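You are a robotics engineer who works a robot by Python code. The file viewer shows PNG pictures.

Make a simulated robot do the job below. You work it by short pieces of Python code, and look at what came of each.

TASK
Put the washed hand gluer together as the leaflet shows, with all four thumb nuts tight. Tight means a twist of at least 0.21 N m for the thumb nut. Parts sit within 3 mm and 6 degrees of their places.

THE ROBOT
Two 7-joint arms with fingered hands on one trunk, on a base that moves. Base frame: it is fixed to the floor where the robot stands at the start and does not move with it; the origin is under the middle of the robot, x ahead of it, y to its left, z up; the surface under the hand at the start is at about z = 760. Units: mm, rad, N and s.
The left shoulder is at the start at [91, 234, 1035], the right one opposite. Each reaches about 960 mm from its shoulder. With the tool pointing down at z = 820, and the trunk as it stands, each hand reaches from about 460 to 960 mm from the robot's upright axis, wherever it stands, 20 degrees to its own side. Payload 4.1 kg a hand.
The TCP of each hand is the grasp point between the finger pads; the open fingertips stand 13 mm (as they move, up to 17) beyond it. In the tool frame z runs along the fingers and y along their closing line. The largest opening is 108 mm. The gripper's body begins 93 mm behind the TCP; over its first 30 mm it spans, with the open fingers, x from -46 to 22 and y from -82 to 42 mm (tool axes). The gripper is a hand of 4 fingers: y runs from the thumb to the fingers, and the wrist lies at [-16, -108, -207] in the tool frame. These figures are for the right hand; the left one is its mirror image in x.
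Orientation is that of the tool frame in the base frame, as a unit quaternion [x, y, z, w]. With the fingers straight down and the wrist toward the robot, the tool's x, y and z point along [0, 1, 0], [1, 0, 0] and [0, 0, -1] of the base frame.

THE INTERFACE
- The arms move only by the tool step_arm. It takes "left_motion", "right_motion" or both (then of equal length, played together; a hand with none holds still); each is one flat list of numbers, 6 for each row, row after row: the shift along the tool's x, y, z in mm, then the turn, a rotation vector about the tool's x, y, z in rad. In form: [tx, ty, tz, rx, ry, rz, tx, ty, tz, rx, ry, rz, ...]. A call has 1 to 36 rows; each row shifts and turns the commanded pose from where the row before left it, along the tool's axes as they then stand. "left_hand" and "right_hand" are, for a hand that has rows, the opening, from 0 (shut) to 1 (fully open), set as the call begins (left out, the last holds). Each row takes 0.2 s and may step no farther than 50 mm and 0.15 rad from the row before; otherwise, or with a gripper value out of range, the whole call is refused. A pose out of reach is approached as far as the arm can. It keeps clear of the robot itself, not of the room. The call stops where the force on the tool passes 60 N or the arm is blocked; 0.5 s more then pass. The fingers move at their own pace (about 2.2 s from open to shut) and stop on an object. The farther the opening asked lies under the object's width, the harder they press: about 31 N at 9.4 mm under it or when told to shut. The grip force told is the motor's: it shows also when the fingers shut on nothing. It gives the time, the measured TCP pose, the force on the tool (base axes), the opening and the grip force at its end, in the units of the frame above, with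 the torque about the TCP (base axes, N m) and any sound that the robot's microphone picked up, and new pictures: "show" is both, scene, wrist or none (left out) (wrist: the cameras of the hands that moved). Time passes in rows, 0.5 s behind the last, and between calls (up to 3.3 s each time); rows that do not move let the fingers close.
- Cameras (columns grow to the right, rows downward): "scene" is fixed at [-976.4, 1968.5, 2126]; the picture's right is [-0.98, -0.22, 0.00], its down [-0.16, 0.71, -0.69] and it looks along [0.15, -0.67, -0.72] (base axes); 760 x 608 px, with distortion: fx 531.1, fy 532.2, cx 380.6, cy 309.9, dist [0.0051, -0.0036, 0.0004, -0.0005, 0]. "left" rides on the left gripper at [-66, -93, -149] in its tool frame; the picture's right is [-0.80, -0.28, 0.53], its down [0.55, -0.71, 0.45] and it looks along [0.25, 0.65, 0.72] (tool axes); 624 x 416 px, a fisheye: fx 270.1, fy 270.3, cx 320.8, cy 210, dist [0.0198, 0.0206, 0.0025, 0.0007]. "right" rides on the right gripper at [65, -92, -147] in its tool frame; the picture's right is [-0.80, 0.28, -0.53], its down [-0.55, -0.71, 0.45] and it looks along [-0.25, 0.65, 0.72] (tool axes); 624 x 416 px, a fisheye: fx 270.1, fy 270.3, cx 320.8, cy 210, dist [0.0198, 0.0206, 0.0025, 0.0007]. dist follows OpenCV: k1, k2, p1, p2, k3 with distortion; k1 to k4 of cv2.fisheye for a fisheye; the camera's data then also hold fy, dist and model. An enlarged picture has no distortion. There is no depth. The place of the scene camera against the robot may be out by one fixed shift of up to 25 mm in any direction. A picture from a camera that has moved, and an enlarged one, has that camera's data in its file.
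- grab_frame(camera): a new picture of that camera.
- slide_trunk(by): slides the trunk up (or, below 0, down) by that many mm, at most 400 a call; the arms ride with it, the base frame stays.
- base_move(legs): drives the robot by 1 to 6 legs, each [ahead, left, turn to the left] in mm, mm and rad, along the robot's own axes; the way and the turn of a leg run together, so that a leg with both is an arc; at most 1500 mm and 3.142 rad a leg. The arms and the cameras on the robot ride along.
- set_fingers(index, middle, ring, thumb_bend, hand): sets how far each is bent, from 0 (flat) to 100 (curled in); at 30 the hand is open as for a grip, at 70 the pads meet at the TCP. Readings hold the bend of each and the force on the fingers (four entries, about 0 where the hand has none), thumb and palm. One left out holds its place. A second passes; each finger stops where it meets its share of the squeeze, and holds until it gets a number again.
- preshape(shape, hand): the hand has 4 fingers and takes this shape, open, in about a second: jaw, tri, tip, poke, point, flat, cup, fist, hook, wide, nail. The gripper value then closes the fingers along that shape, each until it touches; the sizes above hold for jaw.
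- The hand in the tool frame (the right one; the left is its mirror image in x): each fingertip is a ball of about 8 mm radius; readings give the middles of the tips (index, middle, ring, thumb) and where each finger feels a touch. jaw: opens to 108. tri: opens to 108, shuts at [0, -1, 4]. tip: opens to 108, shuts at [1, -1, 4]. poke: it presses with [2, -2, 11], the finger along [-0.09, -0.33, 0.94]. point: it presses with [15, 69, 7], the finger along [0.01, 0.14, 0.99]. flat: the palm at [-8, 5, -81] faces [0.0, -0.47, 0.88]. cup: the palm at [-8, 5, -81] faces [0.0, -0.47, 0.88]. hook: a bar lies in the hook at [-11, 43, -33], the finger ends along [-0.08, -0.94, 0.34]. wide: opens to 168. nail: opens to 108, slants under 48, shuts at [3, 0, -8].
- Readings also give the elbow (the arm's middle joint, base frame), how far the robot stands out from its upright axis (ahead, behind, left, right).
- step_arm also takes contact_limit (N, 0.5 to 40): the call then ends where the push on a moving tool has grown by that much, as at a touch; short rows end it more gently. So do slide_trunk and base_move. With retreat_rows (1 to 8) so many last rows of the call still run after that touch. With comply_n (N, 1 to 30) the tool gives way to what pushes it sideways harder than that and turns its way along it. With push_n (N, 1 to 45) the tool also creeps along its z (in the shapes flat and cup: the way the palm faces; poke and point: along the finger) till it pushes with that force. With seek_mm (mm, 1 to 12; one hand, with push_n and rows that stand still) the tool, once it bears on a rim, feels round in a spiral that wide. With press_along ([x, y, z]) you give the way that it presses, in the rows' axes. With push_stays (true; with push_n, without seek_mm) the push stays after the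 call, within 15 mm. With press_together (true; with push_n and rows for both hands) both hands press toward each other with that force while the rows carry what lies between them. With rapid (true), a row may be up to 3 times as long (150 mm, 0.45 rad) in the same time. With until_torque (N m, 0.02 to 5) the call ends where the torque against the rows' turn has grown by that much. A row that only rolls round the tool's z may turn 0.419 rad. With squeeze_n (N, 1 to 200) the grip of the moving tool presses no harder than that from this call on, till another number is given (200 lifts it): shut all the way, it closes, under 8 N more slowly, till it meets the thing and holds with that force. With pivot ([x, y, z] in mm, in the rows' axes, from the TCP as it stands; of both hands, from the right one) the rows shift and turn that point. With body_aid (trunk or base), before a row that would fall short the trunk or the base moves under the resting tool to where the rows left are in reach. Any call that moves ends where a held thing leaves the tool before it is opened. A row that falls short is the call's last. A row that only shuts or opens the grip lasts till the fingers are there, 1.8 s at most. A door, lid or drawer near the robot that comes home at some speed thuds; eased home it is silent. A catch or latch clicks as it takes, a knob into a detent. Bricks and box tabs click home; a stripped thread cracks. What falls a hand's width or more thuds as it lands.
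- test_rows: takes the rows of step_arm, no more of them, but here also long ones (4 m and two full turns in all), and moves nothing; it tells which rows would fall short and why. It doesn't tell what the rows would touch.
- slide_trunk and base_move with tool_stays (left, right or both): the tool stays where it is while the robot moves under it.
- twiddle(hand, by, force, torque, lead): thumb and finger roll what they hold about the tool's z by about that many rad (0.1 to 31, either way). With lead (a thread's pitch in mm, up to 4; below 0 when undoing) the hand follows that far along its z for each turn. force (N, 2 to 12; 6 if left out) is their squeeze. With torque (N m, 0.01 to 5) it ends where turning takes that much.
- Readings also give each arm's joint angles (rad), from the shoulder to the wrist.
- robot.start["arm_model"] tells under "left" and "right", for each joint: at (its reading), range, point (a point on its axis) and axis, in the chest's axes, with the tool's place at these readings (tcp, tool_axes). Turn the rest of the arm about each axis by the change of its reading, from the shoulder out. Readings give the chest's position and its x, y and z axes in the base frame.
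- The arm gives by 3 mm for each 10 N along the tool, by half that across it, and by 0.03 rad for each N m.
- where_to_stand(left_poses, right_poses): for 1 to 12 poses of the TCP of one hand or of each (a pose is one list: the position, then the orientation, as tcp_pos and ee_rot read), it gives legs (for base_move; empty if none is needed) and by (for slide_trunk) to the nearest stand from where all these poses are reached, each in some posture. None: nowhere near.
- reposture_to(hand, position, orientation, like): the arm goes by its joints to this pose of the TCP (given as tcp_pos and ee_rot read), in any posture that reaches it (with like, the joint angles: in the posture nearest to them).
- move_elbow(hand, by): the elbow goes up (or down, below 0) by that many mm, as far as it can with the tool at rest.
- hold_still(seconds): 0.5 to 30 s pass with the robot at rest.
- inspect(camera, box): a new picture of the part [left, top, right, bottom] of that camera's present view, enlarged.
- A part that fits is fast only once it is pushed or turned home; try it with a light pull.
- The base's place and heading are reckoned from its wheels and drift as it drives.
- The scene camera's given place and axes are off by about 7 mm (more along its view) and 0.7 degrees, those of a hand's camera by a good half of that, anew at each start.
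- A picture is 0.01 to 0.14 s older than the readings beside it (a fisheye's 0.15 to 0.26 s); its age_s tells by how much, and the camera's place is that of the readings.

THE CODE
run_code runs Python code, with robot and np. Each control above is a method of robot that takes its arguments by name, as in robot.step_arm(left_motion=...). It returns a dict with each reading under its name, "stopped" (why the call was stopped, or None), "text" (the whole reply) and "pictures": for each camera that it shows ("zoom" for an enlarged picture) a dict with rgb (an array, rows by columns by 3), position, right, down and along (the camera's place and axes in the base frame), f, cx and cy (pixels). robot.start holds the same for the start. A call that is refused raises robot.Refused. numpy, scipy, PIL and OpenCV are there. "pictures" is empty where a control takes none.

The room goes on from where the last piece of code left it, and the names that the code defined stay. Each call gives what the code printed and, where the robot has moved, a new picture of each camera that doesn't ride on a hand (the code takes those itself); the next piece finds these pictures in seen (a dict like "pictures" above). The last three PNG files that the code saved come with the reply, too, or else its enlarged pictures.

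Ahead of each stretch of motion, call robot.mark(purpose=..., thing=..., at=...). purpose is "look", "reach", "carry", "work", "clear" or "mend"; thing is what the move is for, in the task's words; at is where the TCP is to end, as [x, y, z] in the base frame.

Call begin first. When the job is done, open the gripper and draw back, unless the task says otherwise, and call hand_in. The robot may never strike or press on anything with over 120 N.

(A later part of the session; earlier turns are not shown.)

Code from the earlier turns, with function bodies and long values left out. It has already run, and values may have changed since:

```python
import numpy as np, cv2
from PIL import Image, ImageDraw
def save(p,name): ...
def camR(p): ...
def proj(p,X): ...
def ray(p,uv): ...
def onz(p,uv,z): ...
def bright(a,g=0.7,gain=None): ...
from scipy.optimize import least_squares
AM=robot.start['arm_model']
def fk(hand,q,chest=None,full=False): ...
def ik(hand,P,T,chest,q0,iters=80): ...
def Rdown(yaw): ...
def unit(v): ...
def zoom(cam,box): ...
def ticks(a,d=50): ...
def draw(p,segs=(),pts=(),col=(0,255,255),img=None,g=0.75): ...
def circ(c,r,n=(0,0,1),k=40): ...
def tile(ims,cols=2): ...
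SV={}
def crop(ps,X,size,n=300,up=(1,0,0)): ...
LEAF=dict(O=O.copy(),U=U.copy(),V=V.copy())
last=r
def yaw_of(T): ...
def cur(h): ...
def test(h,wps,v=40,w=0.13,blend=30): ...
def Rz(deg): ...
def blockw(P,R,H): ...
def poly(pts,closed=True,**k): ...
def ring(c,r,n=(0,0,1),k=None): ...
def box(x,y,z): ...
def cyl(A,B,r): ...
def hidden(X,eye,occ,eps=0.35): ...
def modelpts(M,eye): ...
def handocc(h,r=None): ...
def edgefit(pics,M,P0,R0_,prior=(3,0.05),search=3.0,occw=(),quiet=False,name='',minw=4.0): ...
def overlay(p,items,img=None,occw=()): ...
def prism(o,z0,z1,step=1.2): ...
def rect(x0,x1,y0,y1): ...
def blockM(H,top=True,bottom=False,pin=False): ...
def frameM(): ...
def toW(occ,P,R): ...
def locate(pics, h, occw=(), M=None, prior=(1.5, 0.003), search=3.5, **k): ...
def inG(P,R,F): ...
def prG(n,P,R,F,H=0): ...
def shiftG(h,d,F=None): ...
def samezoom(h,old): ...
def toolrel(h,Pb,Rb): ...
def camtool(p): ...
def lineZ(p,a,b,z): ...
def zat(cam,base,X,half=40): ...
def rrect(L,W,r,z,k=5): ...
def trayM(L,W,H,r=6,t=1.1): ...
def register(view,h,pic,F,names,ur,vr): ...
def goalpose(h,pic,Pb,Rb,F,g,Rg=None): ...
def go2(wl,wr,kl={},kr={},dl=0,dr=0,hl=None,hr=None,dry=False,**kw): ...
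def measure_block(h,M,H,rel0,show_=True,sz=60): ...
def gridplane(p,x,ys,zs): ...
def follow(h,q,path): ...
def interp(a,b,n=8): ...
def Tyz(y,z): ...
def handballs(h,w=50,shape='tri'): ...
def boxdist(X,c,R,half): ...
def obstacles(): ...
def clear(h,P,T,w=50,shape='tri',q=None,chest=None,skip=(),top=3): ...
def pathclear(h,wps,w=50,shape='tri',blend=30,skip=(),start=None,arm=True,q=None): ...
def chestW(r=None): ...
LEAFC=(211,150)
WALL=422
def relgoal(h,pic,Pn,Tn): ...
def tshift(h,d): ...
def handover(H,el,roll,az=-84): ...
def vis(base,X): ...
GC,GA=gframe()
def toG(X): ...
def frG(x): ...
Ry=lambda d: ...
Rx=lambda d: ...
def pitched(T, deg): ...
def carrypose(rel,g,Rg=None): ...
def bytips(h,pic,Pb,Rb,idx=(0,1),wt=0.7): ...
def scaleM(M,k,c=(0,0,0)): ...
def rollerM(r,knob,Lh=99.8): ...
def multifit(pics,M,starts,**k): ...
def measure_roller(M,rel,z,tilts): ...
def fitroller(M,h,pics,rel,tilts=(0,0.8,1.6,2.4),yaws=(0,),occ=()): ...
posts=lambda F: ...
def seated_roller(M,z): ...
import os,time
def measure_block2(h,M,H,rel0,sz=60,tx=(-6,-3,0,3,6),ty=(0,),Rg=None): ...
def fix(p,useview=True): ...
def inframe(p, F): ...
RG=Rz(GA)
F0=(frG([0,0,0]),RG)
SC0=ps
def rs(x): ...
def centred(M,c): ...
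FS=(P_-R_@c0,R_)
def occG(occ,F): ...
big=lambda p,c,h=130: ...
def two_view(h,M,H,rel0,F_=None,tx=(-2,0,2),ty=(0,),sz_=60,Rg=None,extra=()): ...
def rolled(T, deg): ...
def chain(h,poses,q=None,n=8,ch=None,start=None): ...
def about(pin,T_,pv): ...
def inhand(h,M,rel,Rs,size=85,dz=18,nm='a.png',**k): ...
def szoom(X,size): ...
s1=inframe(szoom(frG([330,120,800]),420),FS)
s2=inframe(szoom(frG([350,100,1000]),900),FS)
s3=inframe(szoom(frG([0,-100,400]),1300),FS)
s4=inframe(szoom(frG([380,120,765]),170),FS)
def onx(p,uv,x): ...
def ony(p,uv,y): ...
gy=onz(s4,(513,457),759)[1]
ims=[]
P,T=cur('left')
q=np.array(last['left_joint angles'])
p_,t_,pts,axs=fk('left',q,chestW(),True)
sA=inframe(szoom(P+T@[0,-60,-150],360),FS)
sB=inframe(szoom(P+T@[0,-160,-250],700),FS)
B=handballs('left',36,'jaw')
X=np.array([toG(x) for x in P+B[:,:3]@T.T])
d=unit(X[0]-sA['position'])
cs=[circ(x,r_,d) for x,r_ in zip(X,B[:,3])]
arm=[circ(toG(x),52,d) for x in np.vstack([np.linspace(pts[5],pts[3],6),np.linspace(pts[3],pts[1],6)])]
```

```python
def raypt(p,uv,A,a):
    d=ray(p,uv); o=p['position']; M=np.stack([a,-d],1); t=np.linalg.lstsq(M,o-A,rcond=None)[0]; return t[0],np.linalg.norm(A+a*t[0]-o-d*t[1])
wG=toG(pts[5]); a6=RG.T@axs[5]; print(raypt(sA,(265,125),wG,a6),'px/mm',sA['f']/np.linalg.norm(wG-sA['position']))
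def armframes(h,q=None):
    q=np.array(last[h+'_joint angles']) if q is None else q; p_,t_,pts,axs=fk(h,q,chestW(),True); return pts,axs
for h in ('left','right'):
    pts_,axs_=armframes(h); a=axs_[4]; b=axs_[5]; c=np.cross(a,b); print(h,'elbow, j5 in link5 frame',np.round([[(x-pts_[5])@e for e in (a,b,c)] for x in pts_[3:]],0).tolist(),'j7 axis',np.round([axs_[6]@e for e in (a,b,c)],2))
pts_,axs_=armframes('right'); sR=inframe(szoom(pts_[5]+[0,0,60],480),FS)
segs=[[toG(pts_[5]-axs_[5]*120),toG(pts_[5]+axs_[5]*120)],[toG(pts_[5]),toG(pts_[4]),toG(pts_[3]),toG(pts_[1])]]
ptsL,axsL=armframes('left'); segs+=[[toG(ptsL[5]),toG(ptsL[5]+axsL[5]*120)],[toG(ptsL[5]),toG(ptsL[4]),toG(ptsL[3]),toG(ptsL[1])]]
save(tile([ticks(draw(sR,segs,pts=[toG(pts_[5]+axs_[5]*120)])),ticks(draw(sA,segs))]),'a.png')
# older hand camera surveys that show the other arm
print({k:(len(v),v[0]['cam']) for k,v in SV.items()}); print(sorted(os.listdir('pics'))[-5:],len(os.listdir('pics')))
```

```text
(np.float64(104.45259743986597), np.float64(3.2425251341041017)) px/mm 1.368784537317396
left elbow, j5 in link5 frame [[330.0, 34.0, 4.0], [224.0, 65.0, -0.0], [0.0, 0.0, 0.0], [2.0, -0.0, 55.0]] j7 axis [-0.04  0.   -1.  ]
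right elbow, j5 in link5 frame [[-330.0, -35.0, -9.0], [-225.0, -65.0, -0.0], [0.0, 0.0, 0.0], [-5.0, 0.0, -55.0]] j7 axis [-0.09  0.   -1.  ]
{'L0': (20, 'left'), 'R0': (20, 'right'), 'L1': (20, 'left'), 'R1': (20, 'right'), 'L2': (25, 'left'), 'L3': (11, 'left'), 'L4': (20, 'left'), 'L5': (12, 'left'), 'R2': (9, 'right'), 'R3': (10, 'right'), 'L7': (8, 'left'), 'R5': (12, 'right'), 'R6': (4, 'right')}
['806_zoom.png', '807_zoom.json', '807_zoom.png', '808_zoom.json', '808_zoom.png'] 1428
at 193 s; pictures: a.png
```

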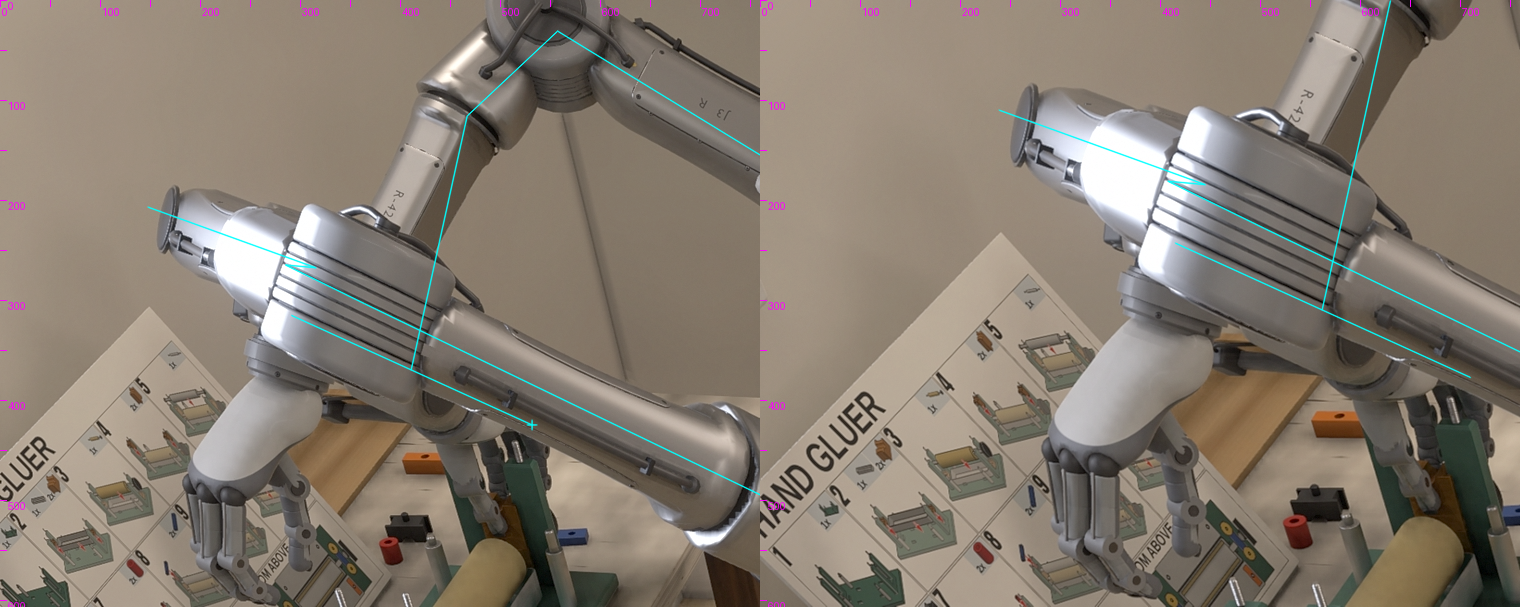

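```python
import json,glob
fs=sorted(glob.glob('pics/*.json'),key=lambda s:int(os.path.basename(s).split('_')[0]))
print(json.load(open(fs[-1])))
X=frG([385,-60,775]); out=[]
for f in fs:
    j=json.load(open(f))
    if 'position' not in j: continue
    pos=np.array(j['position']); g=toG(pos)
    if g[0]>60 and g[1]<-160:
        im=Image.open(f[:-5]+'.png'); j['rgb']=None
        try: q=proj(j,X)[0]
        except Exception as e: continue
        out.append((os.path.basename(f),np.round(g).tolist(),np.round(q).tolist(),im.size,round(j['f'])))
for o in out: print(o)
```

```text
{'position': [-976.4, 1968.5, 2126.0], 'right': [-0.9764, -0.2158, 0.0], 'down': [-0.1563, 0.7073, -0.6894], 'along': [0.1488, -0.6731, -0.7244], 'f': 2714.9, 'cx': 1456.9, 'cy': 1416.2, 'age_s': 0.127}
('324_right.json', [62.0, -225.0, 924.0], [-259.0, 112.0], (624, 416), 270)
('325_right.json', [62.0, -225.0, 924.0], [-259.0, 112.0], (624, 416), 270)
('326_zoom.json', [62.0, -225.0, 924.0], [10256.0, 1977.0], (624, 624), 902)
('327_right.json', [62.0, -225.0, 924.0], [-259.0, 112.0], (624, 416), 270)
('328_zoom.json', [62.0, -225.0, 924.0], [10503.0, 1794.0], (624, 624), 967)
('330_zoom.json', [62.0, -225.0, 924.0], [10136.0, 1752.0], (624, 624), 824)
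('331_zoom.json', [62.0, -225.0, 924.0], [3856.0, 512.0], (624, 624), 304)
('332_zoom.json', [62.0, -225.0, 924.0], [13445.0, 1563.0], (624, 624), 1173)
('333_zoom.json', [62.0, -225.0, 924.0], [10136.0, 1752.0], (624, 624), 824)
('334_zoom.json', [62.0, -225.0, 924.0], [3856.0, 512.0], (624, 624), 304)
('335_zoom.json', [62.0, -225.0, 924.0], [13445.0, 1563.0], (624, 624), 1173)
('336_zoom.json', [62.0, -225.0, 924.0], [17795.0, 1912.0], (624, 624), 1623)
('337_zoom.json', [62.0, -225.0, 924.0], [15770.0, 3443.0], (624, 624), 1392)
('338_zoom.json', [62.0, -225.0, 924.0], [16843.0, 3812.0], (624, 624), 1521)
('339_zoom.json', [62.0, -225.0, 924.0], [17272.0, 3980.0], (624, 624), 1584)
('340_zoom.json', [62.0, -225.0, 924.0], [19898.0, 4237.0], (624, 624), 1846)
('341_zoom.json', [62.0, -225.0, 924.0], [4109.0, 505.0], (624, 624), 324)
('342_right.json', [62.0, -225.0, 924.0], [-259.0, 112.0], (624, 416), 270)
('343_zoom.json', [62.0, -225.0, 924.0], [12412.0, 1880.0], (624, 624), 1191)
('345_right.json', [62.0, -225.0, 925.0], [-258.0, 112.0], (624, 416), 270)
('346_zoom.json', [62.0, -225.0, 925.0], [10431.0, 2031.0], (624, 624), 907)
('347_right.json', [62.0, -225.0, 925.0], [-258.0, 112.0], (624, 416), 270)
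('348_zoom.json', [62.0, -225.0, 925.0], [10735.0, 1856.0], (624, 624), 977)
('349_right.json', [62.0, -225.0, 925.0], [-258.0, 112.0], (624, 416), 270)
('350_zoom.json', [62.0, -225.0, 925.0], [12591.0, 1925.0], (624, 624), 1193)
('546_right.json', [63.0, -232.0, 913.0], [-424.0, 245.0], (624, 416), 270)
('547_zoom.json', [63.0, -232.0, 913.0], [5786.0, -288.0], (624, 624), 1528)
('551_right.json', [60.0, -230.0, 914.0], [-421.0, 239.0], (624, 416), 270)
('552_zoom.json', [60.0, -230.0, 914.0], [5855.0, -232.0], (624, 624), 1523)
('572_right.json', [180.0, -267.0, 1027.0], [126.0, 93.0], (624, 416), 270)
('573_zoom.json', [180.0, -267.0, 1027.0], [67.0, -394.0], (624, 624), 1169)
('574_zoom.json', [180.0, -267.0, 1027.0], [-183.0, -181.0], (624, 624), 1272)
('575_zoom.json', [180.0, -267.0, 1027.0], [-1366.0, -1322.0], (624, 624), 1483)
('576_zoom.json', [180.0, -267.0, 1027.0], [120.0, 19.0], (624, 624), 1296)
('578_zoom.json', [180.0, -267.0, 1027.0], [492.0, -920.0], (624, 624), 952)
('579_zoom.json', [180.0, -267.0, 1027.0], [424.0, -314.0], (624, 624), 347)
('580_zoom.json', [180.0, -267.0, 1027.0], [-637.0, -1682.0], (624, 624), 1506)
('581_zoom.json', [180.0, -267.0, 1027.0], [-1455.0, -2336.0], (624, 624), 1962)
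('582_zoom.json', [180.0, -267.0, 1027.0], [613.0, 469.0], (624, 624), 1639)
('583_zoom.json', [180.0, -267.0, 1027.0], [890.0, 660.0], (624, 624), 1264)
('584_zoom.json', [180.0, -267.0, 1027.0], [-136.0, -408.0], (624, 624), 899)
('585_zoom.json', [180.0, -267.0, 1027.0], [-507.0, -363.0], (624, 624), 1190)
('593_right.json', [181.0, -275.0, 943.0], [128.0, 31.0], (624, 416), 270)
('594_zoom.json', [181.0, -275.0, 943.0], [148.0, -171.0], (624, 624), 717)
('595_zoom.json', [181.0, -275.0, 943.0], [-234.0, -464.0], (624, 624), 773)
('596_zoom.json', [181.0, -275.0, 943.0], [-1170.0, -1138.0], (624, 624), 984)
('604_right.json', [183.0, -272.0, 966.0], [125.0, 50.0], (624, 416), 270)
('605_zoom.json', [183.0, -272.0, 966.0], [146.0, -111.0], (624, 624), 728)
('606_zoom.json', [183.0, -272.0, 966.0], [-232.0, -393.0], (624, 624), 778)
('607_zoom.json', [183.0, -272.0, 966.0], [-1165.0, -1036.0], (624, 624), 988)
('743_right.json', [90.0, -222.0, 866.0], [-1445.0, 112.0], (624, 416), 270)
('744_zoom.json', [90.0, -222.0, 866.0], [2055.0, 33.0], (624, 624), 1653)
('749_right.json', [90.0, -223.0, 865.0], [-1455.0, 116.0], (624, 416), 270)
('750_zoom.json', [90.0, -223.0, 865.0], [2016.0, 21.0], (624, 624), 1637)
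at 193 s; pictures: none, as the robot has not moved
```

```python
def old(n):
    f=glob.glob('pics/%d_*.json'%n)[0]; j=json.load(open(f)); j['rgb']=np.array(Image.open(f[:-5]+'.png').convert('RGB'))
    cam='right'; j.update(cam=cam,pos0=np.array(j['position']),R0=camR(j),stand=1); return inframe(j,F0)
o1,o2,o3=old(572),old(593),old(582); o4=old(583)
up2=lambda a,k: cv2.resize(a,None,fx=k,fy=k,interpolation=cv2.INTER_CUBIC)
save(tile([ticks(up2(bright(o1)[:312,:312],2)),ticks(up2(bright(o2)[:312,:312],2)),ticks(bright(o3)),ticks(bright(o4))]),'a.png')
```

```text
at 193 s; pictures: a.png
```

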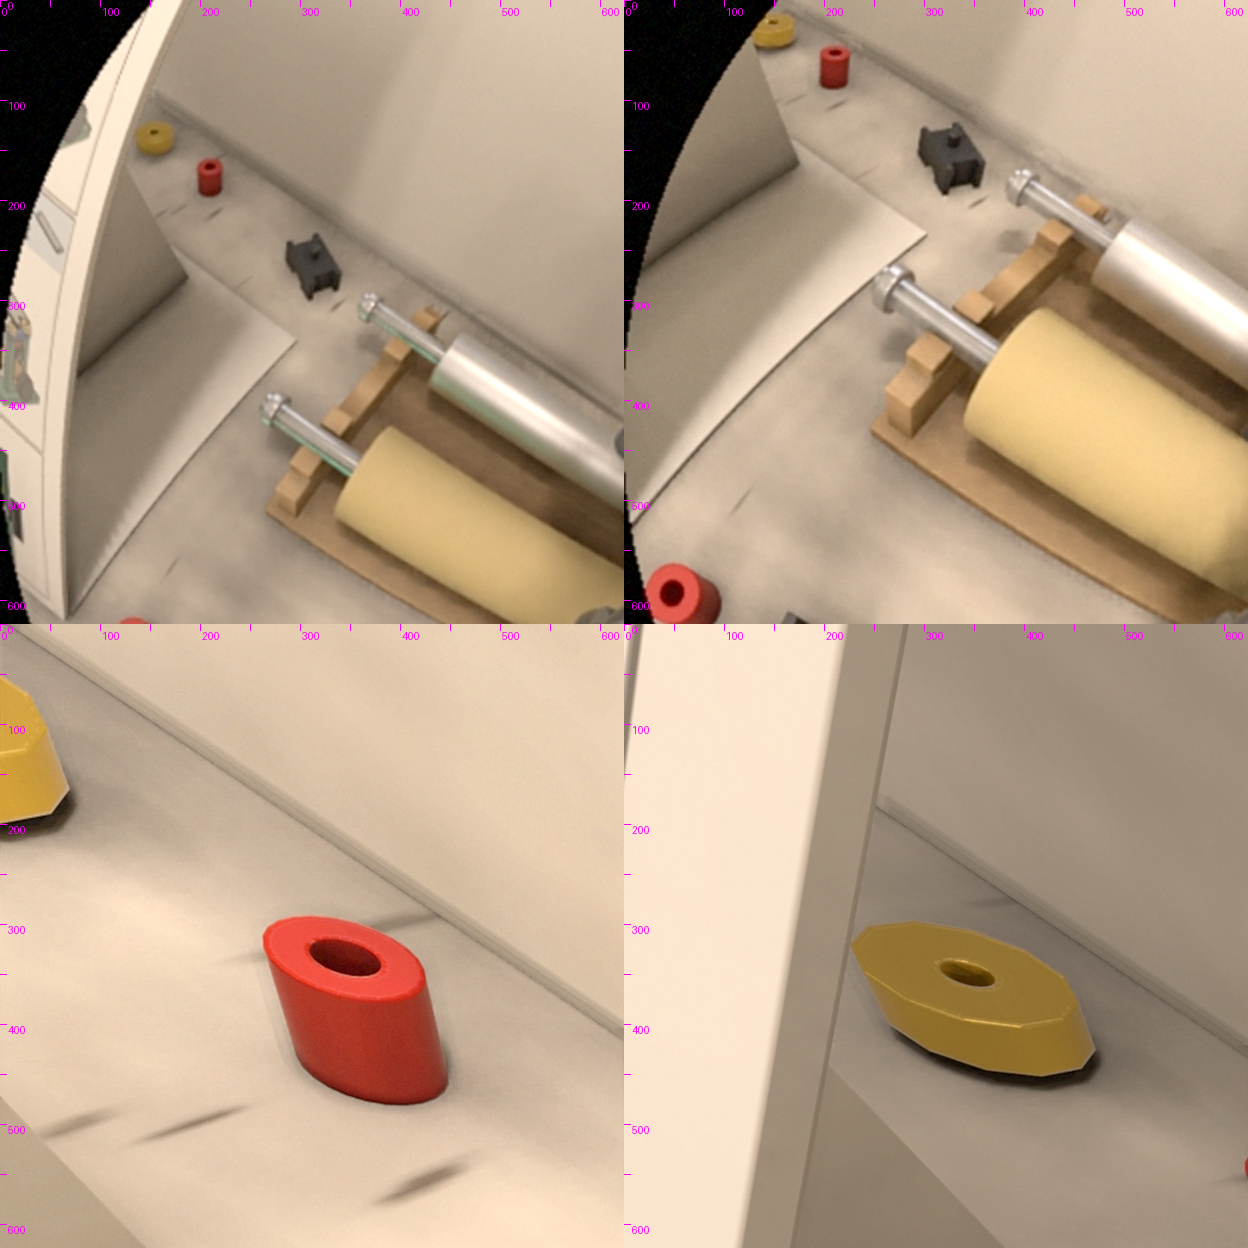

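```python
h2=lambda uv:(uv[0]/2-0.25,uv[1]/2-0.25)
print('foot corner',onz(o1,h2((296,342)),759),onz(o2,h2((927-624,236)),759))
print('prop foot',onz(o1,h2((189,277)),759),onz(o2,h2((800-624,163)),759),onz(o1,h2((78,378)),759))
gy=onz(o2,h2((800-624,163)),759)[1]; print('prop back edge',ony(o1,h2((128,168)),gy),ony(o2,h2((753-624,50)),gy))
print('table back edge',onz(o3,(40,14),757),onz(o3,(620,414),757),onz(o4,(252,180),757),onz(o4,(620,425),757))
print('shadow edge',onz(o3,(45,0),757),onz(o3,(620,394),757))
print('spring top',onz(o3,(345,333),775.5),'nut4',onz(o4,(344,348),768))
print('cap corners',[onz(o2,h2((u-624,v)),774).round() for u,v in ((919,133),(958,124),(984,157),(946,170))],'pin',onz(o2,h2((954-624,135)),781.5))
print('cradle',[onz(o2,h2((u-624,v)),z).round() for u,v,z in ((872,430,762),(930,350,795),(975,303,795),(1055,234,795),(1090,205,795))])
oc=[old(n) for n in (573,574,576)]
save(tile([ticks(bright(o)) for o in oc]),'a.png')
for n in ('SM',): pass
```

```text
foot corner [ 329.82 -150.37  759.  ] [ 329.85 -153.57  759.  ]
prop foot [321.63 -67.25 759.  ] [321.25 -69.92 759.  ] [233.14 -68.98 759.  ]
prop back edge [291.43 -69.92 860.02] [299.99 -69.92 827.96]
table back edge [422.48  71.24 757.  ] [420.87 -25.52 757.  ] [421.54 107.57 757.  ] [422.4   36.46 757.  ]
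shadow edge [425.74  73.72 757.  ] [424.93 -22.05 757.  ]
spring top [386.32 -14.44 775.5 ] nut4 [388.64  52.64 768.  ]
cap corners [array([ 369., -107.,  774.]), array([ 392., -114.,  774.]), array([ 381., -143.,  774.]), array([ 358., -138.,  774.])] pin [ 374.   -126.59  781.5 ]
cradle [array([ 239., -203.,  762.]), array([ 263., -211.,  795.]), array([ 289., -211.,  795.]), array([ 341., -212.,  795.]), array([ 370., -212.,  795.])]
at 193 s; pictures: a.png
```

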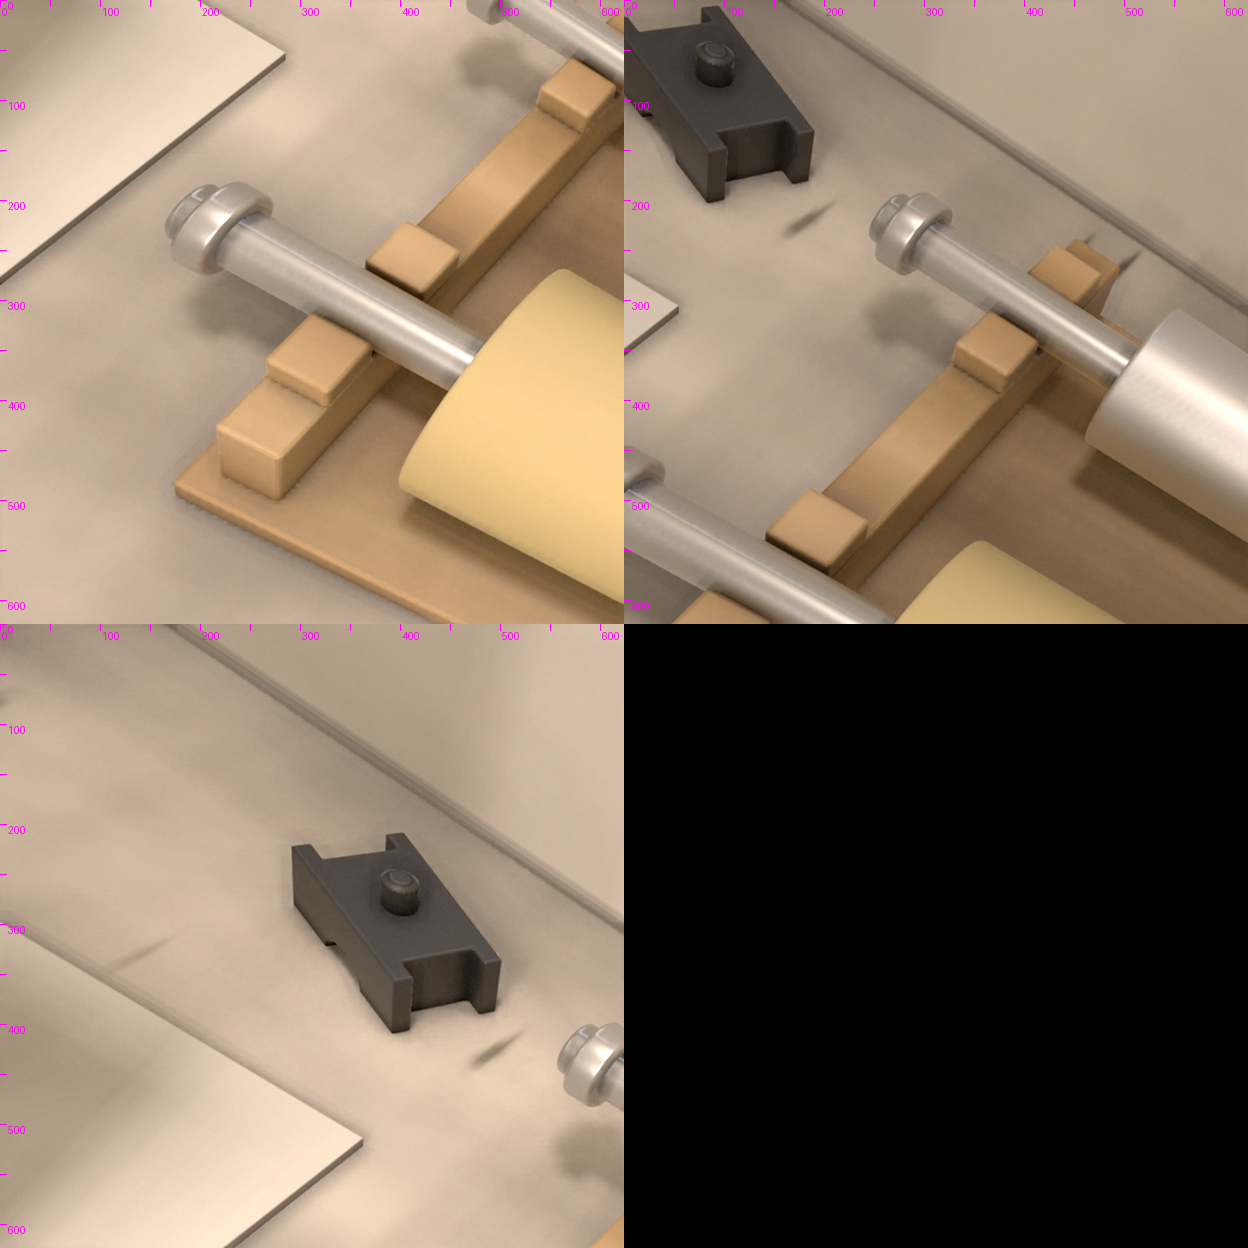

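```python
src='''
from scipy.optimize import minimize
def obstG():
    o={}; I=np.eye(3); bx=lambda x,y,z:(np.array([np.mean(x),np.mean(y),np.mean(z)]),I,np.array([abs(x[1]-x[0]),abs(y[1]-y[0]),abs(z[1]-z[0])])/2)
    for sx in (1,-1):
        for sy in (1,-1):
            o['post%+d%+d'%(sx,sy)]=bx((sx*15.1,sx*43),(sy*127.8,sy*141.8),(770,895.3))
            o['stud%+d%+d'%(sx,sy)]=bx((sx*26.8,sx*32.8),(sy*131.8,sy*137.8),(895,915.3))
            o['pin%+d%+d'%(sx,sy)]=bx((sx*51.5,sx*66),(sy*88.5,sy*103),(770,837 if sx>0 else 849))
    o['base']=bx((-86,86),(-157,157),(757,772)); o['table']=bx((-130,422),(-549,528),(717,757)); o['wall']=bx((422,800),(-3000,3000),(0,2500))
    o['foot']=bx((139,330),(-153,271),(757,759.5)); o['sill']=bx((350,430),(30,1500),(1035,1092))
    o['cradle']=bx((239,397),(-466,-202),(757,763)); o['rail1']=bx((243,393),(-218,-205),(757,796)); o['rail2']=bx((243,393),(-463,-450),(757,796))
    o['cards']=bx((60,422),(585,1000),(740,1000)); o['knob']=bx((-26,26),(-179,-163),(782,840))
    def slab(A,B,t,y):
        A=np.array([A[0],0,A[1]],float); B=np.array([B[0],0,B[1]],float); u=unit(B-A); n=np.cross([0,1,0],u)
        return ((A+B)/2+n*t/2+[0,np.mean(y),0],np.stack([u,[0,1,0],n],1),np.array([np.linalg.norm(B-A)/2,abs(y[1]-y[0])/2,abs(t)/2]))
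    o['leaflet']=slab((139.5,758),(288.5,1022),5,(-153,271))
    o['prop']=slab((321.5,759),(259,964),-12,(-70,188)); o['prop2']=bx((215,290),(-70,188),(759,862))
    o.update(EXG); return o
def armballs(h,pts,axs):
    s=1 if h=='left' else -1; w=pts[5]; b=axs[5]*s; j5=pts[4]; e=pts[3]
    B=[np.r_[w+b*t,r] for t,r in ((0,42),(35,42),(72,38))]
    B+=[np.r_[(w+b*65)*(1-t)+j5*t,r] for t,r in ((0.17,38),(0.34,38),(0.51,38),(0.68,40),(0.85,44),(1,50))]
    B+=[np.r_[(j5+e)/2,55],np.r_[e+axs[3]*25,62],np.r_[e-axs[3]*25,62]]+[np.r_[e*(1-t)+pts[1]*t,56] for t in (0.2,0.4,0.6,0.8)]
    return np.array(B)
def standchest(s):
    R=Rz(s[2]); return np.array([s[0],s[1],1015.5+s[3]])+R@[4,0,0],R
class Scene:
    def __init__(s,skip=()):
        o={k:v for k,v in obstG().items() if k not in skip}; s.n=list(o); s.c=np.array([v[0] for v in o.values()]); s.R=np.array([v[1] for v in o.values()]); s.h=np.array([v[2] for v in o.values()])
    def d(s,B):
        d=np.abs(np.einsum('bok,okj->boj',B[:,None,:3]-s.c[None],s.R))-s.h
        return np.linalg.norm(np.maximum(d,0),axis=2)+np.minimum(d.max(2),0)-B[:,3:]
def allballs(h,q,ch,HB):
    P,T,pts,axs=fk(h,q,ch,True); B=HB.copy(); B[:,:3]=P+HB[:,:3]@T.T
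    return P,T,np.vstack([B,armballs(h,pts,axs)]),pts
def report(sc,B,nh,top=4,skiptips=True):
    D=sc.d(B); out=[]
    for j,n in enumerate(sc.n):
        i=int(D[:,j].argmin()); out.append((round(float(D[i,j]),1),n,i if i<nh else 'arm%d'%(i-nh)))
    return sorted(out,key=lambda t:t[0])[:top]
'''
open('lib9.py','w').write(src); EXG={}; exec(src)
sc=Scene(); print(sc.n)
ch=standchest([-532.3,1.55,0.4,0]); print(ch,toG(chestW()[0]),np.degrees(0.113)-GA)
HB=handballs('right',40,'tip'); print(len(HB)); print(np.round(HB).astype(int).tolist())
t0=time.time(); 
for i in range(100): P,T,B,pts=allballs('right',last['right_joint angles'],ch,HB); D=sc.d(B)
print(time.time()-t0,P,toG(cur('right')[0]))
```

```text
['post+1+1', 'stud+1+1', 'pin+1+1', 'post+1-1', 'stud+1-1', 'pin+1-1', 'post-1+1', 'stud-1+1', 'pin-1+1', 'post-1-1', 'stud-1-1', 'pin-1-1', 'base', 'table', 'wall', 'foot', 'sill', 'cradle', 'rail1', 'rail2', 'cards', 'knob', 'leaflet', 'prop', 'prop2']
(array([-528.3 ,    1.58, 1015.5 ]), array([[ 1.  , -0.01,  0.  ],
       [ 0.01,  1.  ,  0.  ],
       [ 0.  ,  0.  ,  1.  ]])) [-527.98    1.69 1016.87] 0.34124429166505355
61
[[0, 28, 5, 8], [1, 34, -4, 8], [3, 40, -13, 8], [3, 40, -13, 9], [6, 44, -24, 9], [9, 48, -34, 9], [9, 48, -34, 10], [9, 43, -49, 10], [9, 37, -65, 10], [9, 32, -80, 10], [-10, 32, -80, 10], [-10, 31, -65, 10], [-10, 31, -49, 10], [-10, 30, -34, 10], [-10, 30, -34, 9], [-10, 21, -34, 9], [-10, 12, -33, 9], [-10, 3, -33, 9], [-10, 3, -33, 8], [-10, -1, -41, 8], [-10, -4, -50, 8], [-10, -8, -58, 8], [-28, 32, -80, 10], [-28, 31, -65, 10], [-28, 31, -49, 10], [-28, 30, -34, 10], [-28, 30, -34, 9], [-28, 21, -34, 9], [-28, 12, -33, 9], [-28, 3, -33, 9], [-28, 3, -33, 8], [-28, -1, -41, 8], [-28, -4, -50, 8], [-28, -8, -58, 8], [-2, -28, 4, 9], [-2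, -33, -4, 9], [-2, -38, -13, 9], [-2, -38, -13, 11], [-2, -43, -26, 11], [-2, -48, -38, 11], [0, -48, -38, 17], [0, -46, -57, 17], [0, -44, -76, 17], [0, -42, -95, 17], [-26, 24, -95, 21], [-26, 4, -105, 21], [-26, -16, -115, 21], [-26, -35, -125, 21], [-26, -55, -135, 21], [2, 24, -95, 21], [2, 4, -105, 21], [2, -16, -115, 21], [2, -35, -125, 21], [2, -55, -135, 21], [-16, -68, -150, 44], [-16, -88, -178, 44], [-16, -108, -207, 44], [65, -92, -147, 24], [60, -100, -160, 10], [40, -102, -175, 10], [20, -105, -190, 10]]
0.17140579223632812 [  -2.33 -135.02  845.3 ] [  -0.08 -135.2   843.17]
at 193 s; pictures: none, as the robot has not moved
```

```python
src2='''
def solveq(h,pinch,stand,HB,sc,q0,ydir=None,want=22,pitch=2,pv=(0,0,4),extra=None,tipn=(0,1,2,3,34,35,36,37),wq=0.0,qref=None,margin=0.22):
    ch=standchest(stand); rg=np.array(AM[h]['range']); nh=len(HB); tgt=np.full((nh+16,len(sc.n)),float(want)); tgt[nh:]+=12
    for j,n in enumerate(sc.n):
        if n in ('table','foot'): tgt[:nh,j]=10; tgt[list(tipn),j]=-50
        if n=='wall': tgt[list(tipn),j]=5
    def res(q):
        P,T,B,pts=allballs(h,q,ch,HB); e=[(P+T@np.array(pv,float)-pinch)*3,[(T[2,1]-np.sin(np.radians(pitch)))*300]]
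        if ydir is not None: e.append([(T[0,1]*np.sin(np.radians(ydir))-T[1,1]*np.cos(np.radians(ydir)))*300,max(0,-(T[0,1]*np.cos(np.radians(ydir))+T[1,1]*np.sin(np.radians(ydir))))*300])
        e.append([max(0,T[2,2]+0.55)*300]); e.append(np.maximum(0,tgt-sc.d(B)).max(0)); e.append(np.maximum(0,margin-np.minimum(q-rg[:,0],rg[:,1]-q))*80); e.append([max(0,0.3-abs(q[5]))*30,(1+T[2,2])*6])
        if qref is not None: e.append((q-qref)*wq)
        if extra: e.append(extra(P,T,q))
        return np.concatenate(e)
    s=least_squares(res,np.clip(q0,rg[:,0]+0.03,rg[:,1]-0.03),bounds=(rg[:,0]+0.02,rg[:,1]-0.02),max_nfev=60,x_scale=0.3)
    return s.x,s.cost
def descr(h,q,stand,HB,sc,top=4):
    P,T,B,pts=allballs(h,q,standchest(stand),HB); lean=np.degrees(np.arcsin(-T[2,0]))
    rep=[r for r in report(sc,B,len(HB),top+2) if not (r[1] in('table','foot') and r[2] in (0,1,34,35))][:top]
    return 'q %s yawG %.0f lean %.0f pitch %.0f P %s wrist %s elbow %s %s'%(np.round(q,2).tolist(),yaw_of(T),lean,np.degrees(np.arcsin(T[2,1])),np.round(P).tolist(),np.round(pts[5]).tolist(),np.round(pts[3]).tolist(),rep)
'''
open('lib10.py','w').write(src2); exec(src2)
rng=np.random.default_rng(0)
def best_of(h,pinch,stand,HB,n=6,seeds=(),**k):
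    rg=np.array(AM[h]['range']); out=[]
    for i in range(n+len(seeds)):
        q0=seeds[i] if i<len(seeds) else rg.mean(1)+rng.uniform(-0.6,0.6,7)*(rg[:,1]-rg[:,0])/2
        if i>=len(seeds):
            T0=rolled(Rdown(rng.uniform(70,135)*(1 if h=='right' else -1)),rng.uniform(10,45)*(1 if h=='right' else -1)); q0=ik(h,np.array(pinch),T0,standchest(stand),q0,iters=40)[0]
        out.append(solveq(h,np.array(pinch,float),stand,HB,sc,q0,**k))
    out.sort(key=lambda t:t[1]); return out
t0=time.time()
for stand in ([-400,-200,15,0],[-360,-250,30,0]):
    for nm,pin,w in (('spring',[386,-14.5,767],30),('nut4',[389,53,765],38)):
        HB=handballs('right',w,'tip'); o=best_of('right',pin,stand,HB,n=7)
        print(stand,nm,time.time()-t0)
        for q,c in o[:3]: print('   %.0f'%c,descr('right',q,stand,HB,sc))
```

```text
[-400, -200, 15, 0] spring 3.311922311782837
   4 q [1.76, 0.55, -2.35, 1.15, 0.52, 0.47, 0.8] yawG 109 lean 26 pitch 2 P [384.0, -15.0, 771.0] wrist [348.0, -149.0, 959.0] elbow [124.0, -356.0, 1110.0] [(17.9, 'wall', 34), (20.8, 'prop', 49), (24.7, 'prop2', 49), (31.6, 'foot', 4)]
   5 q [1.64, 0.61, -2.09, 1.06, 0.01, 0.49, 1.13] yawG 108 lean 27 pitch 2 P [384.0, -15.0, 771.0] wrist [345.0, -149.0, 959.0] elbow [131.0, -384.0, 1074.0] [(18.2, 'wall', 34), (20.4, 'prop', 49), (24.4, 'prop2', 49), (31.4, 'leaflet', 56)]
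   913 q [1.15, 0.71, -1.17, 1.13, -1.66, 0.38, -2.22] yawG 9 lean -49 pitch 3 P [383.0, -18.0, 770.0] wrist [297.0, -200.0, 890.0] elbow [115.0, -473.0, 937.0] [(-17.8, 'wall', 6), (12.2, 'prop', 40), (15.3, 'foot', 37), (31.9, 'leaflet', 57)]
[-400, -200, 15, 0] nut4 6.742855787277222
   403 q [1.27, 0.48, -1.25, 0.84, -0.98, 0.61, 1.26] yawG 117 lean 43 pitch 3 P [388.0, 50.0, 768.0] wrist [327.0, -112.0, 926.0] elbow [122.0, -373.0, 944.0] [(0.9, 'prop', 49), (8.7, 'wall', 34), (9.3, 'prop2', 57), (22.1, 'foot', 6)]
   892 q [1.13, 0.43, -0.78, 1.05, 1.9, -0.87, -2.1] yawG 139 lean 57 pitch 3 P [389.0, 49.0, 768.0] wrist [368.0, -151.0, 888.0] elbow [110.0, -378.0, 903.0] [(-4.3, 'prop', 49), (-0.6, 'wall', 37), (9.5, 'prop2', 49), (12.3, 'foot', 6)]
   933 q [1.07, 0.36, -0.59, 1.06, 1.71, -0.97, -2.06] yawG 139 lean 57 pitch 4 P [389.0, 49.0, 768.0] wrist [368.0, -151.0, 888.0] elbow [99.0, -365.0, 876.0] [(-4.5, 'prop', 49), (-0.2, 'wall', 37), (9.2, 'prop2', 49), (12.5, 'foot', 6)]
[-360, -250, 30, 0] spring 10.36445927619934
   9 q [1.68, 0.95, -2.18, 1.48, 0.08, 0.2, 1.09] yawG 108 lean 26 pitch 2 P [384.0, -15.0, 771.0] wrist [347.0, -149.0, 959.0] elbow [211.0, -415.0, 1119.0] [(18.2, 'wall', 34), (20.8, 'prop', 49), (24.8, 'prop2', 49), (31.9, 'foot', 4)]
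   9 q [1.7, 0.94, -2.21, 1.5, 0.2, 0.2, 0.99] yawG 109 lean 26 pitch 2 P [384.0, -15.0, 771.0] wrist [349.0, -148.0, 960.0] elbow [210.0, -411.0, 1124.0] [(18.0, 'wall', 34), (21.2, 'prop', 49), (25.1, 'prop2', 49), (31.8, 'foot', 4)]
   9 q [1.67, 0.95, -2.17, 1.49, 0.09, 0.2, 1.06] yawG 109 lean 27 pitch 2 P [384.0, -15.0, 771.0] wrist [347.0, -150.0, 958.0] elbow [212.0, -416.0, 1118.0] [(17.9, 'wall', 34), (20.1, 'prop', 49), (24.1, 'prop2', 49), (31.5, 'foot', 4)]
[-360, -250, 30, 0] nut4 13.945465087890625
   126 q [1.63, 0.83, -2.12, 1.38, 0.38, 0.24, 0.62] yawG 120 lean 34 pitch 2 P [387.0, 51.0, 769.0] wrist [357.0, -101.0, 943.0] elbow [215.0, -372.0, 1094.0] [(8.7, 'wall', 34), (11.8, 'prop', 49), (17.3, 'prop2', 57), (24.7, 'foot', 4)]
   126 q [1.59, 0.84, -2.04, 1.33, 0.12, 0.27, 0.83] yawG 120 lean 34 pitch 2 P [388.0, 51.0, 769.0] wrist [356.0, -101.0, 944.0] elbow [217.0, -378.0, 1080.0] [(8.6, 'wall', 34), (12.0, 'prop', 49), (16.3, 'prop2', 57), (24.9, 'foot', 4)]
   128 q [1.64, 0.82, -2.14, 1.4, 0.47, 0.23, 0.54] yawG 120 lean 35 pitch 3 P [387.0, 51.0, 769.0] wrist [356.0, -102.0, 943.0] elbow [214.0, -370.0, 1098.0] [(8.7, 'wall', 34), (11.7, 'prop', 49), (17.5, 'prop2', 57), (24.7, 'foot', 4)]
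at 193 s; pictures: none, as the robot has not moved
```

```python
def ikbest(h,P,T,stand,n=10,seeds=()):
    rg=np.array(AM[h]['range']); ch=standchest(stand); out=[]
    for i in range(n+len(seeds)):
        q0=seeds[i] if i<len(seeds) else rg.mean(1)+rng.uniform(-0.7,0.7,7)*(rg[:,1]-rg[:,0])/2
        q,e1,e2,m=ik(h,np.array(P,float),T,ch,q0,iters=50)
        if e1<1 and e2<0.01: out.append((round(float(m),2),np.round(q,1).tolist(),np.round(fk(h,q,ch,True)[2][3]).astype(int).tolist()))
    return sorted(out,reverse=True)
qR=np.array([1.7,0.9,-2.0,1.7,-1.2,1.5,-0.5]); qR2=np.array([1.7,0.9,-2.1,1.5,0.1,0.3,1.0]); qL=np.array([2.1,0.6,-2.0,1.65,-1.2,1.7,-0.4])
tasks=[('right','roller pick',[354.7,-334,795],pitched(Rdown(0),22)),('right','roller place',[0,0,856],pitched(Rdown(0),22)),('right','roller place0',[0,0,856],pitched(Rdown(0),0)),
('right','cap2',[375,-126,770],rolled(Rdown(70),12)),('right','Rslot-90',[0,-135,870],Rdown(-90)),('right','Rslot+90',[0,-135,870],Rdown(90)),('right','Lslot+90',[0,135,870],Rdown(90)),
('right','cap1+95',[155,-232,770],Rdown(95)),('right','cap1-85',[155,-232,770],Rdown(-85)),('right','bar2',[183,-462,770],Rdown(-15)),
('left','Lslot+90',[0,135,870],Rdown(90)),('left','Rslot+90',[0,-135,870],Rdown(90)),('left','Rslot-90',[0,-135,870],Rdown(-90)),('left','cap1+95',[155,-232,770],Rdown(95)),('left','cap1-85',[155,-232,770],Rdown(-85)),('left','bar1+102',[19,-233,770],Rdown(102))]
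for stand in ([-360,-250,30,0],[-390,-290,30,0],[-390,-290,30,-100]):
    print(stand)
    for h,nm,P,T in tasks:
        o=ikbest(h,P,T,stand,n=4,seeds=[qR,qR2] if h=='right' else [qL]); print('  ',h,nm,o[:1])
```

```text
[-360, -250, 30, 0]
   right roller pick [(0.29, [0.3, 0.1, 0.2, 2.2, -0.3, -1.6, 0.2], [-14, -376, 670])]
   right roller place [(0.46, [2.4, 0.1, -1.9, 2.0, -1.6, 1.6, -0.5], [-24, -131, 1278])]
   right roller place0 [(0.54, [2.2, 0.4, -1.8, 2.0, -1.6, 1.4, -0.7], [80, -204, 1262])]
   right cap2 [(0.64, [0.7, 0.8, -0.5, 1.9, 0.9, -1.4, 0.0], [160, -493, 838])]
   right Rslot-90 [(0.42, [2.1, 0.6, -1.9, 2.0, -0.9, 1.6, 0.4], [143, -275, 1233])]
   right Rslot+90 [(0.07, [1.8, 1.3, -1.6, 2.4, -1.7, 0.7, -2.5], [171, -513, 1193])]
   right Lslot+90 [(0.43, [1.8, 0.6, -1.5, 1.7, -1.6, 0.8, -2.6], [171, -256, 1155])]
   right cap1+95 [(0.39, [1.7, 1.5, -2.1, 2.1, -1.0, 0.4, 2.3], [134, -623, 1142])]
   right cap1-85 [(0.39, [1.8, 0.9, -2.0, 1.9, -1.3, 1.6, 0.0], [201, -395, 1157])]
   right bar2 [(0.1, [-0.6, 1.7, 0.4, 2.4, -2.2, 1.4, -1.5], [-5, -759, 1071])]
   left Lslot+90 [(0.48, [2.1, 0.8, -1.9, 2.0, -1.5, 1.5, -0.7], [-193, 243, 1256])]
   left Rslot+90 [(0.47, [2.3, 0.2, -1.8, 1.8, -1.1, 1.5, -0.3], [-86, 18, 1271])]
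   left Rslot-90 [(0.49, [2.0, 0.7, -2.0, 2.0, -0.4, 0.5, 1.9], [-149, 222, 1231])]
   left cap1+95 [(0.14, [2.1, -0.3, -1.8, 0.9, -1.2, 1.7, -0.6], [-29, -94, 1110])]
   left cap1-85 [(0.64, [1.8, 0.2, -1.9, 1.4, -0.5, 0.6, 2.0], [-37, 117, 1102])]
   left bar1+102 [(0.25, [2.2, -0.2, -1.8, 1.4, -1.1, 1.6, -0.1], [-40, -78, 1168])]
[-390, -290, 30, 0]
   right roller pick [(0.41, [0.4, 0.3, 0.1, 2.1, -0.3, -1.6, 0.5], [-10, -450, 685])]
   right roller place [(0.46, [2.3, 0.2, -1.9, 1.8, -1.7, 1.5, -0.6], [-37, -171, 1265])]
   right roller place0 [(0.58, [2.1, 0.4, -1.8, 1.8, -1.6, 1.4, -0.8], [57, -237, 1247])]
   right cap2 [(0.77, [0.9, 0.8, -0.7, 1.7, 0.9, -1.2, 0.1], [155, -507, 878])]
   right Rslot-90 [(0.38, [2.1, 0.6, -1.9, 1.8, -0.9, 1.6, 0.3], [106, -296, 1230])]
   right Rslot+90 [(0.22, [1.8, 1.2, -1.6, 2.3, -1.6, 0.7, -2.6], [154, -527, 1180])]
   right Lslot+90 [(0.45, [2.2, 0.4, -2.1, 1.9, 1.2, -0.2, 1.3], [50, -254, 1272])]
   right cap1+95 [(0.4, [1.1, 1.4, -1.3, 2.0, -1.3, 0.7, 2.6], [127, -657, 1055])]
   right cap1-85 [(0.38, [1.8, 0.8, -2.0, 1.7, -1.3, 1.6, -0.1], [170, -403, 1154])]
   right bar2 [(0.12, [1.4, 1.8, -1.6, 2.4, -2.2, 1.3, -1.3], [32, -740, 1135])]
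   left Lslot+90 [(0.45, [2.0, 0.9, -1.9, 1.9, -1.6, 1.6, -0.8], [-230, 226, 1233])]
   left Rslot+90 [(0.47, [2.3, 0.3, -1.8, 1.8, -1.2, 1.5, -0.4], [-117, 10, 1266])]
   left Rslot-90 [(0.61, [2.0, 0.8, -1.9, 1.9, -0.5, 0.7, 1.9], [-186, 208, 1204])]
   left cap1+95 [(0.18, [2.0, -0.2, -1.9, 0.9, -1.3, 1.7, -0.7], [-53, -111, 1105])]
   left cap1-85 [(0.66, [1.8, 0.3, -1.9, 1.3, -0.4, 0.7, 1.8], [-70, 89, 1095])]
   left bar1+102 [(0.32, [2.1, -0.1, -1.8, 1.4, -1.1, 1.6, -0.2], [-65, -85, 1167])]
[-390, -290, 30, -100]
   right roller pick [(0.45, [1.7, 1.5, -1.6, 2.1, -2.4, 1.3, -1.5], [103, -655, 1060])]
   right roller place [(0.42, [2.4, 0.3, -1.8, 1.8, -1.6, 1.6, -0.8], [-40, -227, 1224])]
   right roller place0 [(0.51, [2.3, 0.5, -1.7, 1.8, -1.4, 1.5, -1.0], [41, -279, 1200])]
   right cap2 [(0.77, [1.1, 1.0, -0.8, 1.7, 1.1, -1.2, 0.2], [179, -518, 873])]
   right Rslot-90 [(0.23, [2.2, 0.7, -1.9, 1.8, -0.8, 1.8, 0.1], [74, -327, 1192])]
   right Rslot+90 [(0.3, [1.4, 1.0, -0.7, 2.2, -1.5, 1.3, -2.7], [184, -508, 967])]
   right Lslot+90 [(0.64, [2.1, 0.6, -1.6, 1.9, 1.6, -0.7, 0.8], [103, -300, 1138])]
   right cap1+95 [(0.5, [1.8, 1.5, -1.9, 2.0, -0.9, 0.6, 2.5], [104, -650, 1066])]
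   right cap1-85 [(0.28, [2.0, 0.9, -2.0, 1.8, -1.2, 1.7, -0.1], [144, -424, 1122])]
   right bar2 [(0.14, [1.6, 1.9, -1.5, 2.4, -1.9, 1.4, -1.5], [-10, -762, 1053])]
   left Lslot+90 [(0.36, [2.2, 1.0, -1.9, 1.8, -1.5, 1.6, -1.0], [-270, 212, 1183])]
   left Rslot+90 [(0.36, [2.4, 0.4, -1.8, 1.7, -1.1, 1.6, -0.6], [-166, 15, 1223])]
   left Rslot-90 [(0.71, [1.8, 0.8, -1.5, 1.8, -0.7, 1.0, 2.2], [-197, 230, 1083])]
   left cap1+95 [(0.27, [2.2, -0.1, -1.9, 0.9, -1.1, 1.7, -0.8], [-72, -114, 1077])]
   left cap1-85 [(0.7, [1.9, 0.3, -1.9, 1.3, -0.3, 0.8, 1.9], [-86, 86, 1064])]
   left bar1+102 [(0.38, [2.3, 0.0, -1.8, 1.4, -1.0, 1.6, -0.3], [-98, -81, 1142])]
at 193 s; pictures: none, as the robot has not moved
```

```python
SB_=np.array([-372,-268,30.]); SA_=np.array([-532.3,1.55,np.degrees(0.118)-GA])
def ride(Pg,Tg,a,b):
    R=Rz(b[2]-a[2]); return np.r_[b[:2],0]+R@(np.array(Pg,float)-np.r_[a[:2],0]),R@Tg
def legs_to(a,b):
    th=np.radians(b[2]-a[2]); d=(Rz(a[2]).T@np.r_[b[:2]-a[:2],0])[:2]
    V=np.array([[np.sin(th)/th,-(1-np.cos(th))/th],[(1-np.cos(th))/th,np.sin(th)/th]]) if abs(th)>1e-6 else np.eye(2)
    return np.r_[np.linalg.solve(V,d),th]
def arcpose(a,leg,t):
    th=leg[2]*t; V=np.array([[np.sin(th)/th,-(1-np.cos(th))/th],[(1-np.cos(th))/th,np.sin(th)/th]]) if abs(th)>1e-6 else np.eye(2)
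    return np.r_[a[:2]+(Rz(a[2])[:2,:2]@V@(leg[:2]*t)),a[2]+np.degrees(th)]
leg=legs_to(SA_,SB_); print(leg)
Pn,Tn=ride([255,-334,925],pitched(Rdown(0),20),SB_,SA_); print(Pn,yaw_of(Tn))
P,T=cur('right'); wr=[(P+[0,0,100],T),(frG(Pn),RG@Tn)]
qe=pathclear('right',wr,w=27,shape='jaw',blend=16); test('right',wr,blend=16); print(np.round(qe,2))
for t in np.linspace(0,1,6):
    s=np.r_[arcpose(SA_,leg,t),0]
    print(np.round(s), descr('right',qe,s,handballs('right',27,'jaw'),sc,2)[48:]); print('      ',descr('left',np.array(last['left_joint angles']),s,handballs('left',36,'jaw'),sc,2)[48:])
```

```text
[  84.34 -305.65    0.51]
[ -18.27 -363.5   925.  ] -29.372276810769534
clearance [(6.6, 'post-1-1', 20, [434.0, -172.0, 848.0]), (6.9, 'stud-1-1', 40, [434.0, -172.0, 848.0]), (8.9, 'post+1-1', 0, [434.0, -172.0, 848.0]), (17.1, 'stud+1-1', 45, [434.0, -172.0, 848.0])] margin 0.12 err 0.0
every row is in reach
right fingertips at the last pose, as now bent (base frame): [[459.0, -399.0, 929.0], [452.0, -416.0, 930.0], [450.0, -434.0, 935.0], [427.0, -394.0, 919.0]]
[ 2.22  1.61 -2.08  2.39 -2.24  1.38 -1.35]
[-532.    2.    1.    0.] yawG -29 lean -0 pitch 20 P [-16.0, -361.0, 926.0] wrist [-176.0, -291.0, 1082.0] elbow [-331.0, -553.0, 1218.0] [(145.7, 'stud-1-1', 53), (148.4, 'table', 30)]
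       yawG 64 lean 0 pitch 0 P [5.0, 253.0, 1002.0] wrist [-59.0, 163.0, 1208.0] elbow [-237.0, 426.0, 1306.0] [(116.1, 'stud-1+1', 30), (119.7, 'stud+1+1', 30)]
[-512.  -58.    7.    0.] yawG -23 lean -0 pitch 20 P [39.0, -366.0, 926.0] wrist [-127.0, -313.0, 1082.0] elbow [-255.0, -590.0, 1218.0] [(142.4, 'stud-1-1', 53), (148.4, 'table', 30)]
       yawG 70 lean 0 pitch 0 P [-3.0, 247.0, 1002.0] wrist [-58.0, 151.0, 1208.0] elbow [-261.0, 394.0, 1306.0] [(109.9, 'stud-1+1', 30), (116.1, 'stud+1+1', 30)]
[-485. -116.   12.    0.] yawG -17 lean -0 pitch 20 P [94.0, -366.0, 926.0] wrist [-76.0, -330.0, 1082.0] elbow [-175.0, -618.0, 1218.0] [(147.5, 'stud-1-1', 53), (148.4, 'table', 30)]
       yawG 75 lean 0 pitch 0 P [-10.0, 239.0, 1002.0] wrist [-55.0, 138.0, 1208.0] elbow [-282.0, 359.0, 1306.0] [(103.9, 'stud-1+1', 30), (112.5, 'stud+1+1', 30)]
[-453. -170.   18.    0.] yawG -12 lean -0 pitch 20 P [149.0, -360.0, 926.0] wrist [-24.0, -342.0, 1082.0] elbow [-93.0, -638.0, 1218.0] [(148.4, 'table', 30), (151.6, 'stud+1-1', 53)]
       yawG 81 lean 0 pitch 0 P [-17.0, 232.0, 1002.0] wrist [-51.0, 127.0, 1208.0] elbow [-299.0, 323.0, 1306.0] [(98.1, 'stud-1+1', 30), (108.8, 'stud+1+1', 30)]
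[-415. -221.   24.    0.] yawG -6 lean -0 pitch 20 P [203.0, -348.0, 926.0] wrist [29.0, -348.0, 1082.0] elbow [-9.0, -650.0, 1218.0] [(143.4, 'rail2', 20), (148.4, 'table', 30)]
       yawG 87 lean 0 pitch 0 P [-22.0, 223.0, 1002.0] wrist [-45.0, 115.0, 1208.0] elbow [-313.0, 285.0, 1306.0] [(92.5, 'stud-1+1', 30), (105.3, 'stud+1+1', 30)]
[-372. -268.   30.    0.] yawG 0 lean -0 pitch 20 P [255.0, -331.0, 926.0] wrist [82.0, -348.0, 1082.0] elbow [75.0, -653.0, 1218.0] [(126.0, 'wall', 26), (142.4, 'cradle', 30)]
       yawG 93 lean 0 pitch 0 P [-27.0, 214.0, 1002.0] wrist [-39.0, 105.0, 1208.0] elbow [-323.0, 247.0, 1306.0] [(87.5, 'stud-1+1', 30), (101.8, 'stud+1+1', 30)]
at 193 s; pictures: scene
```

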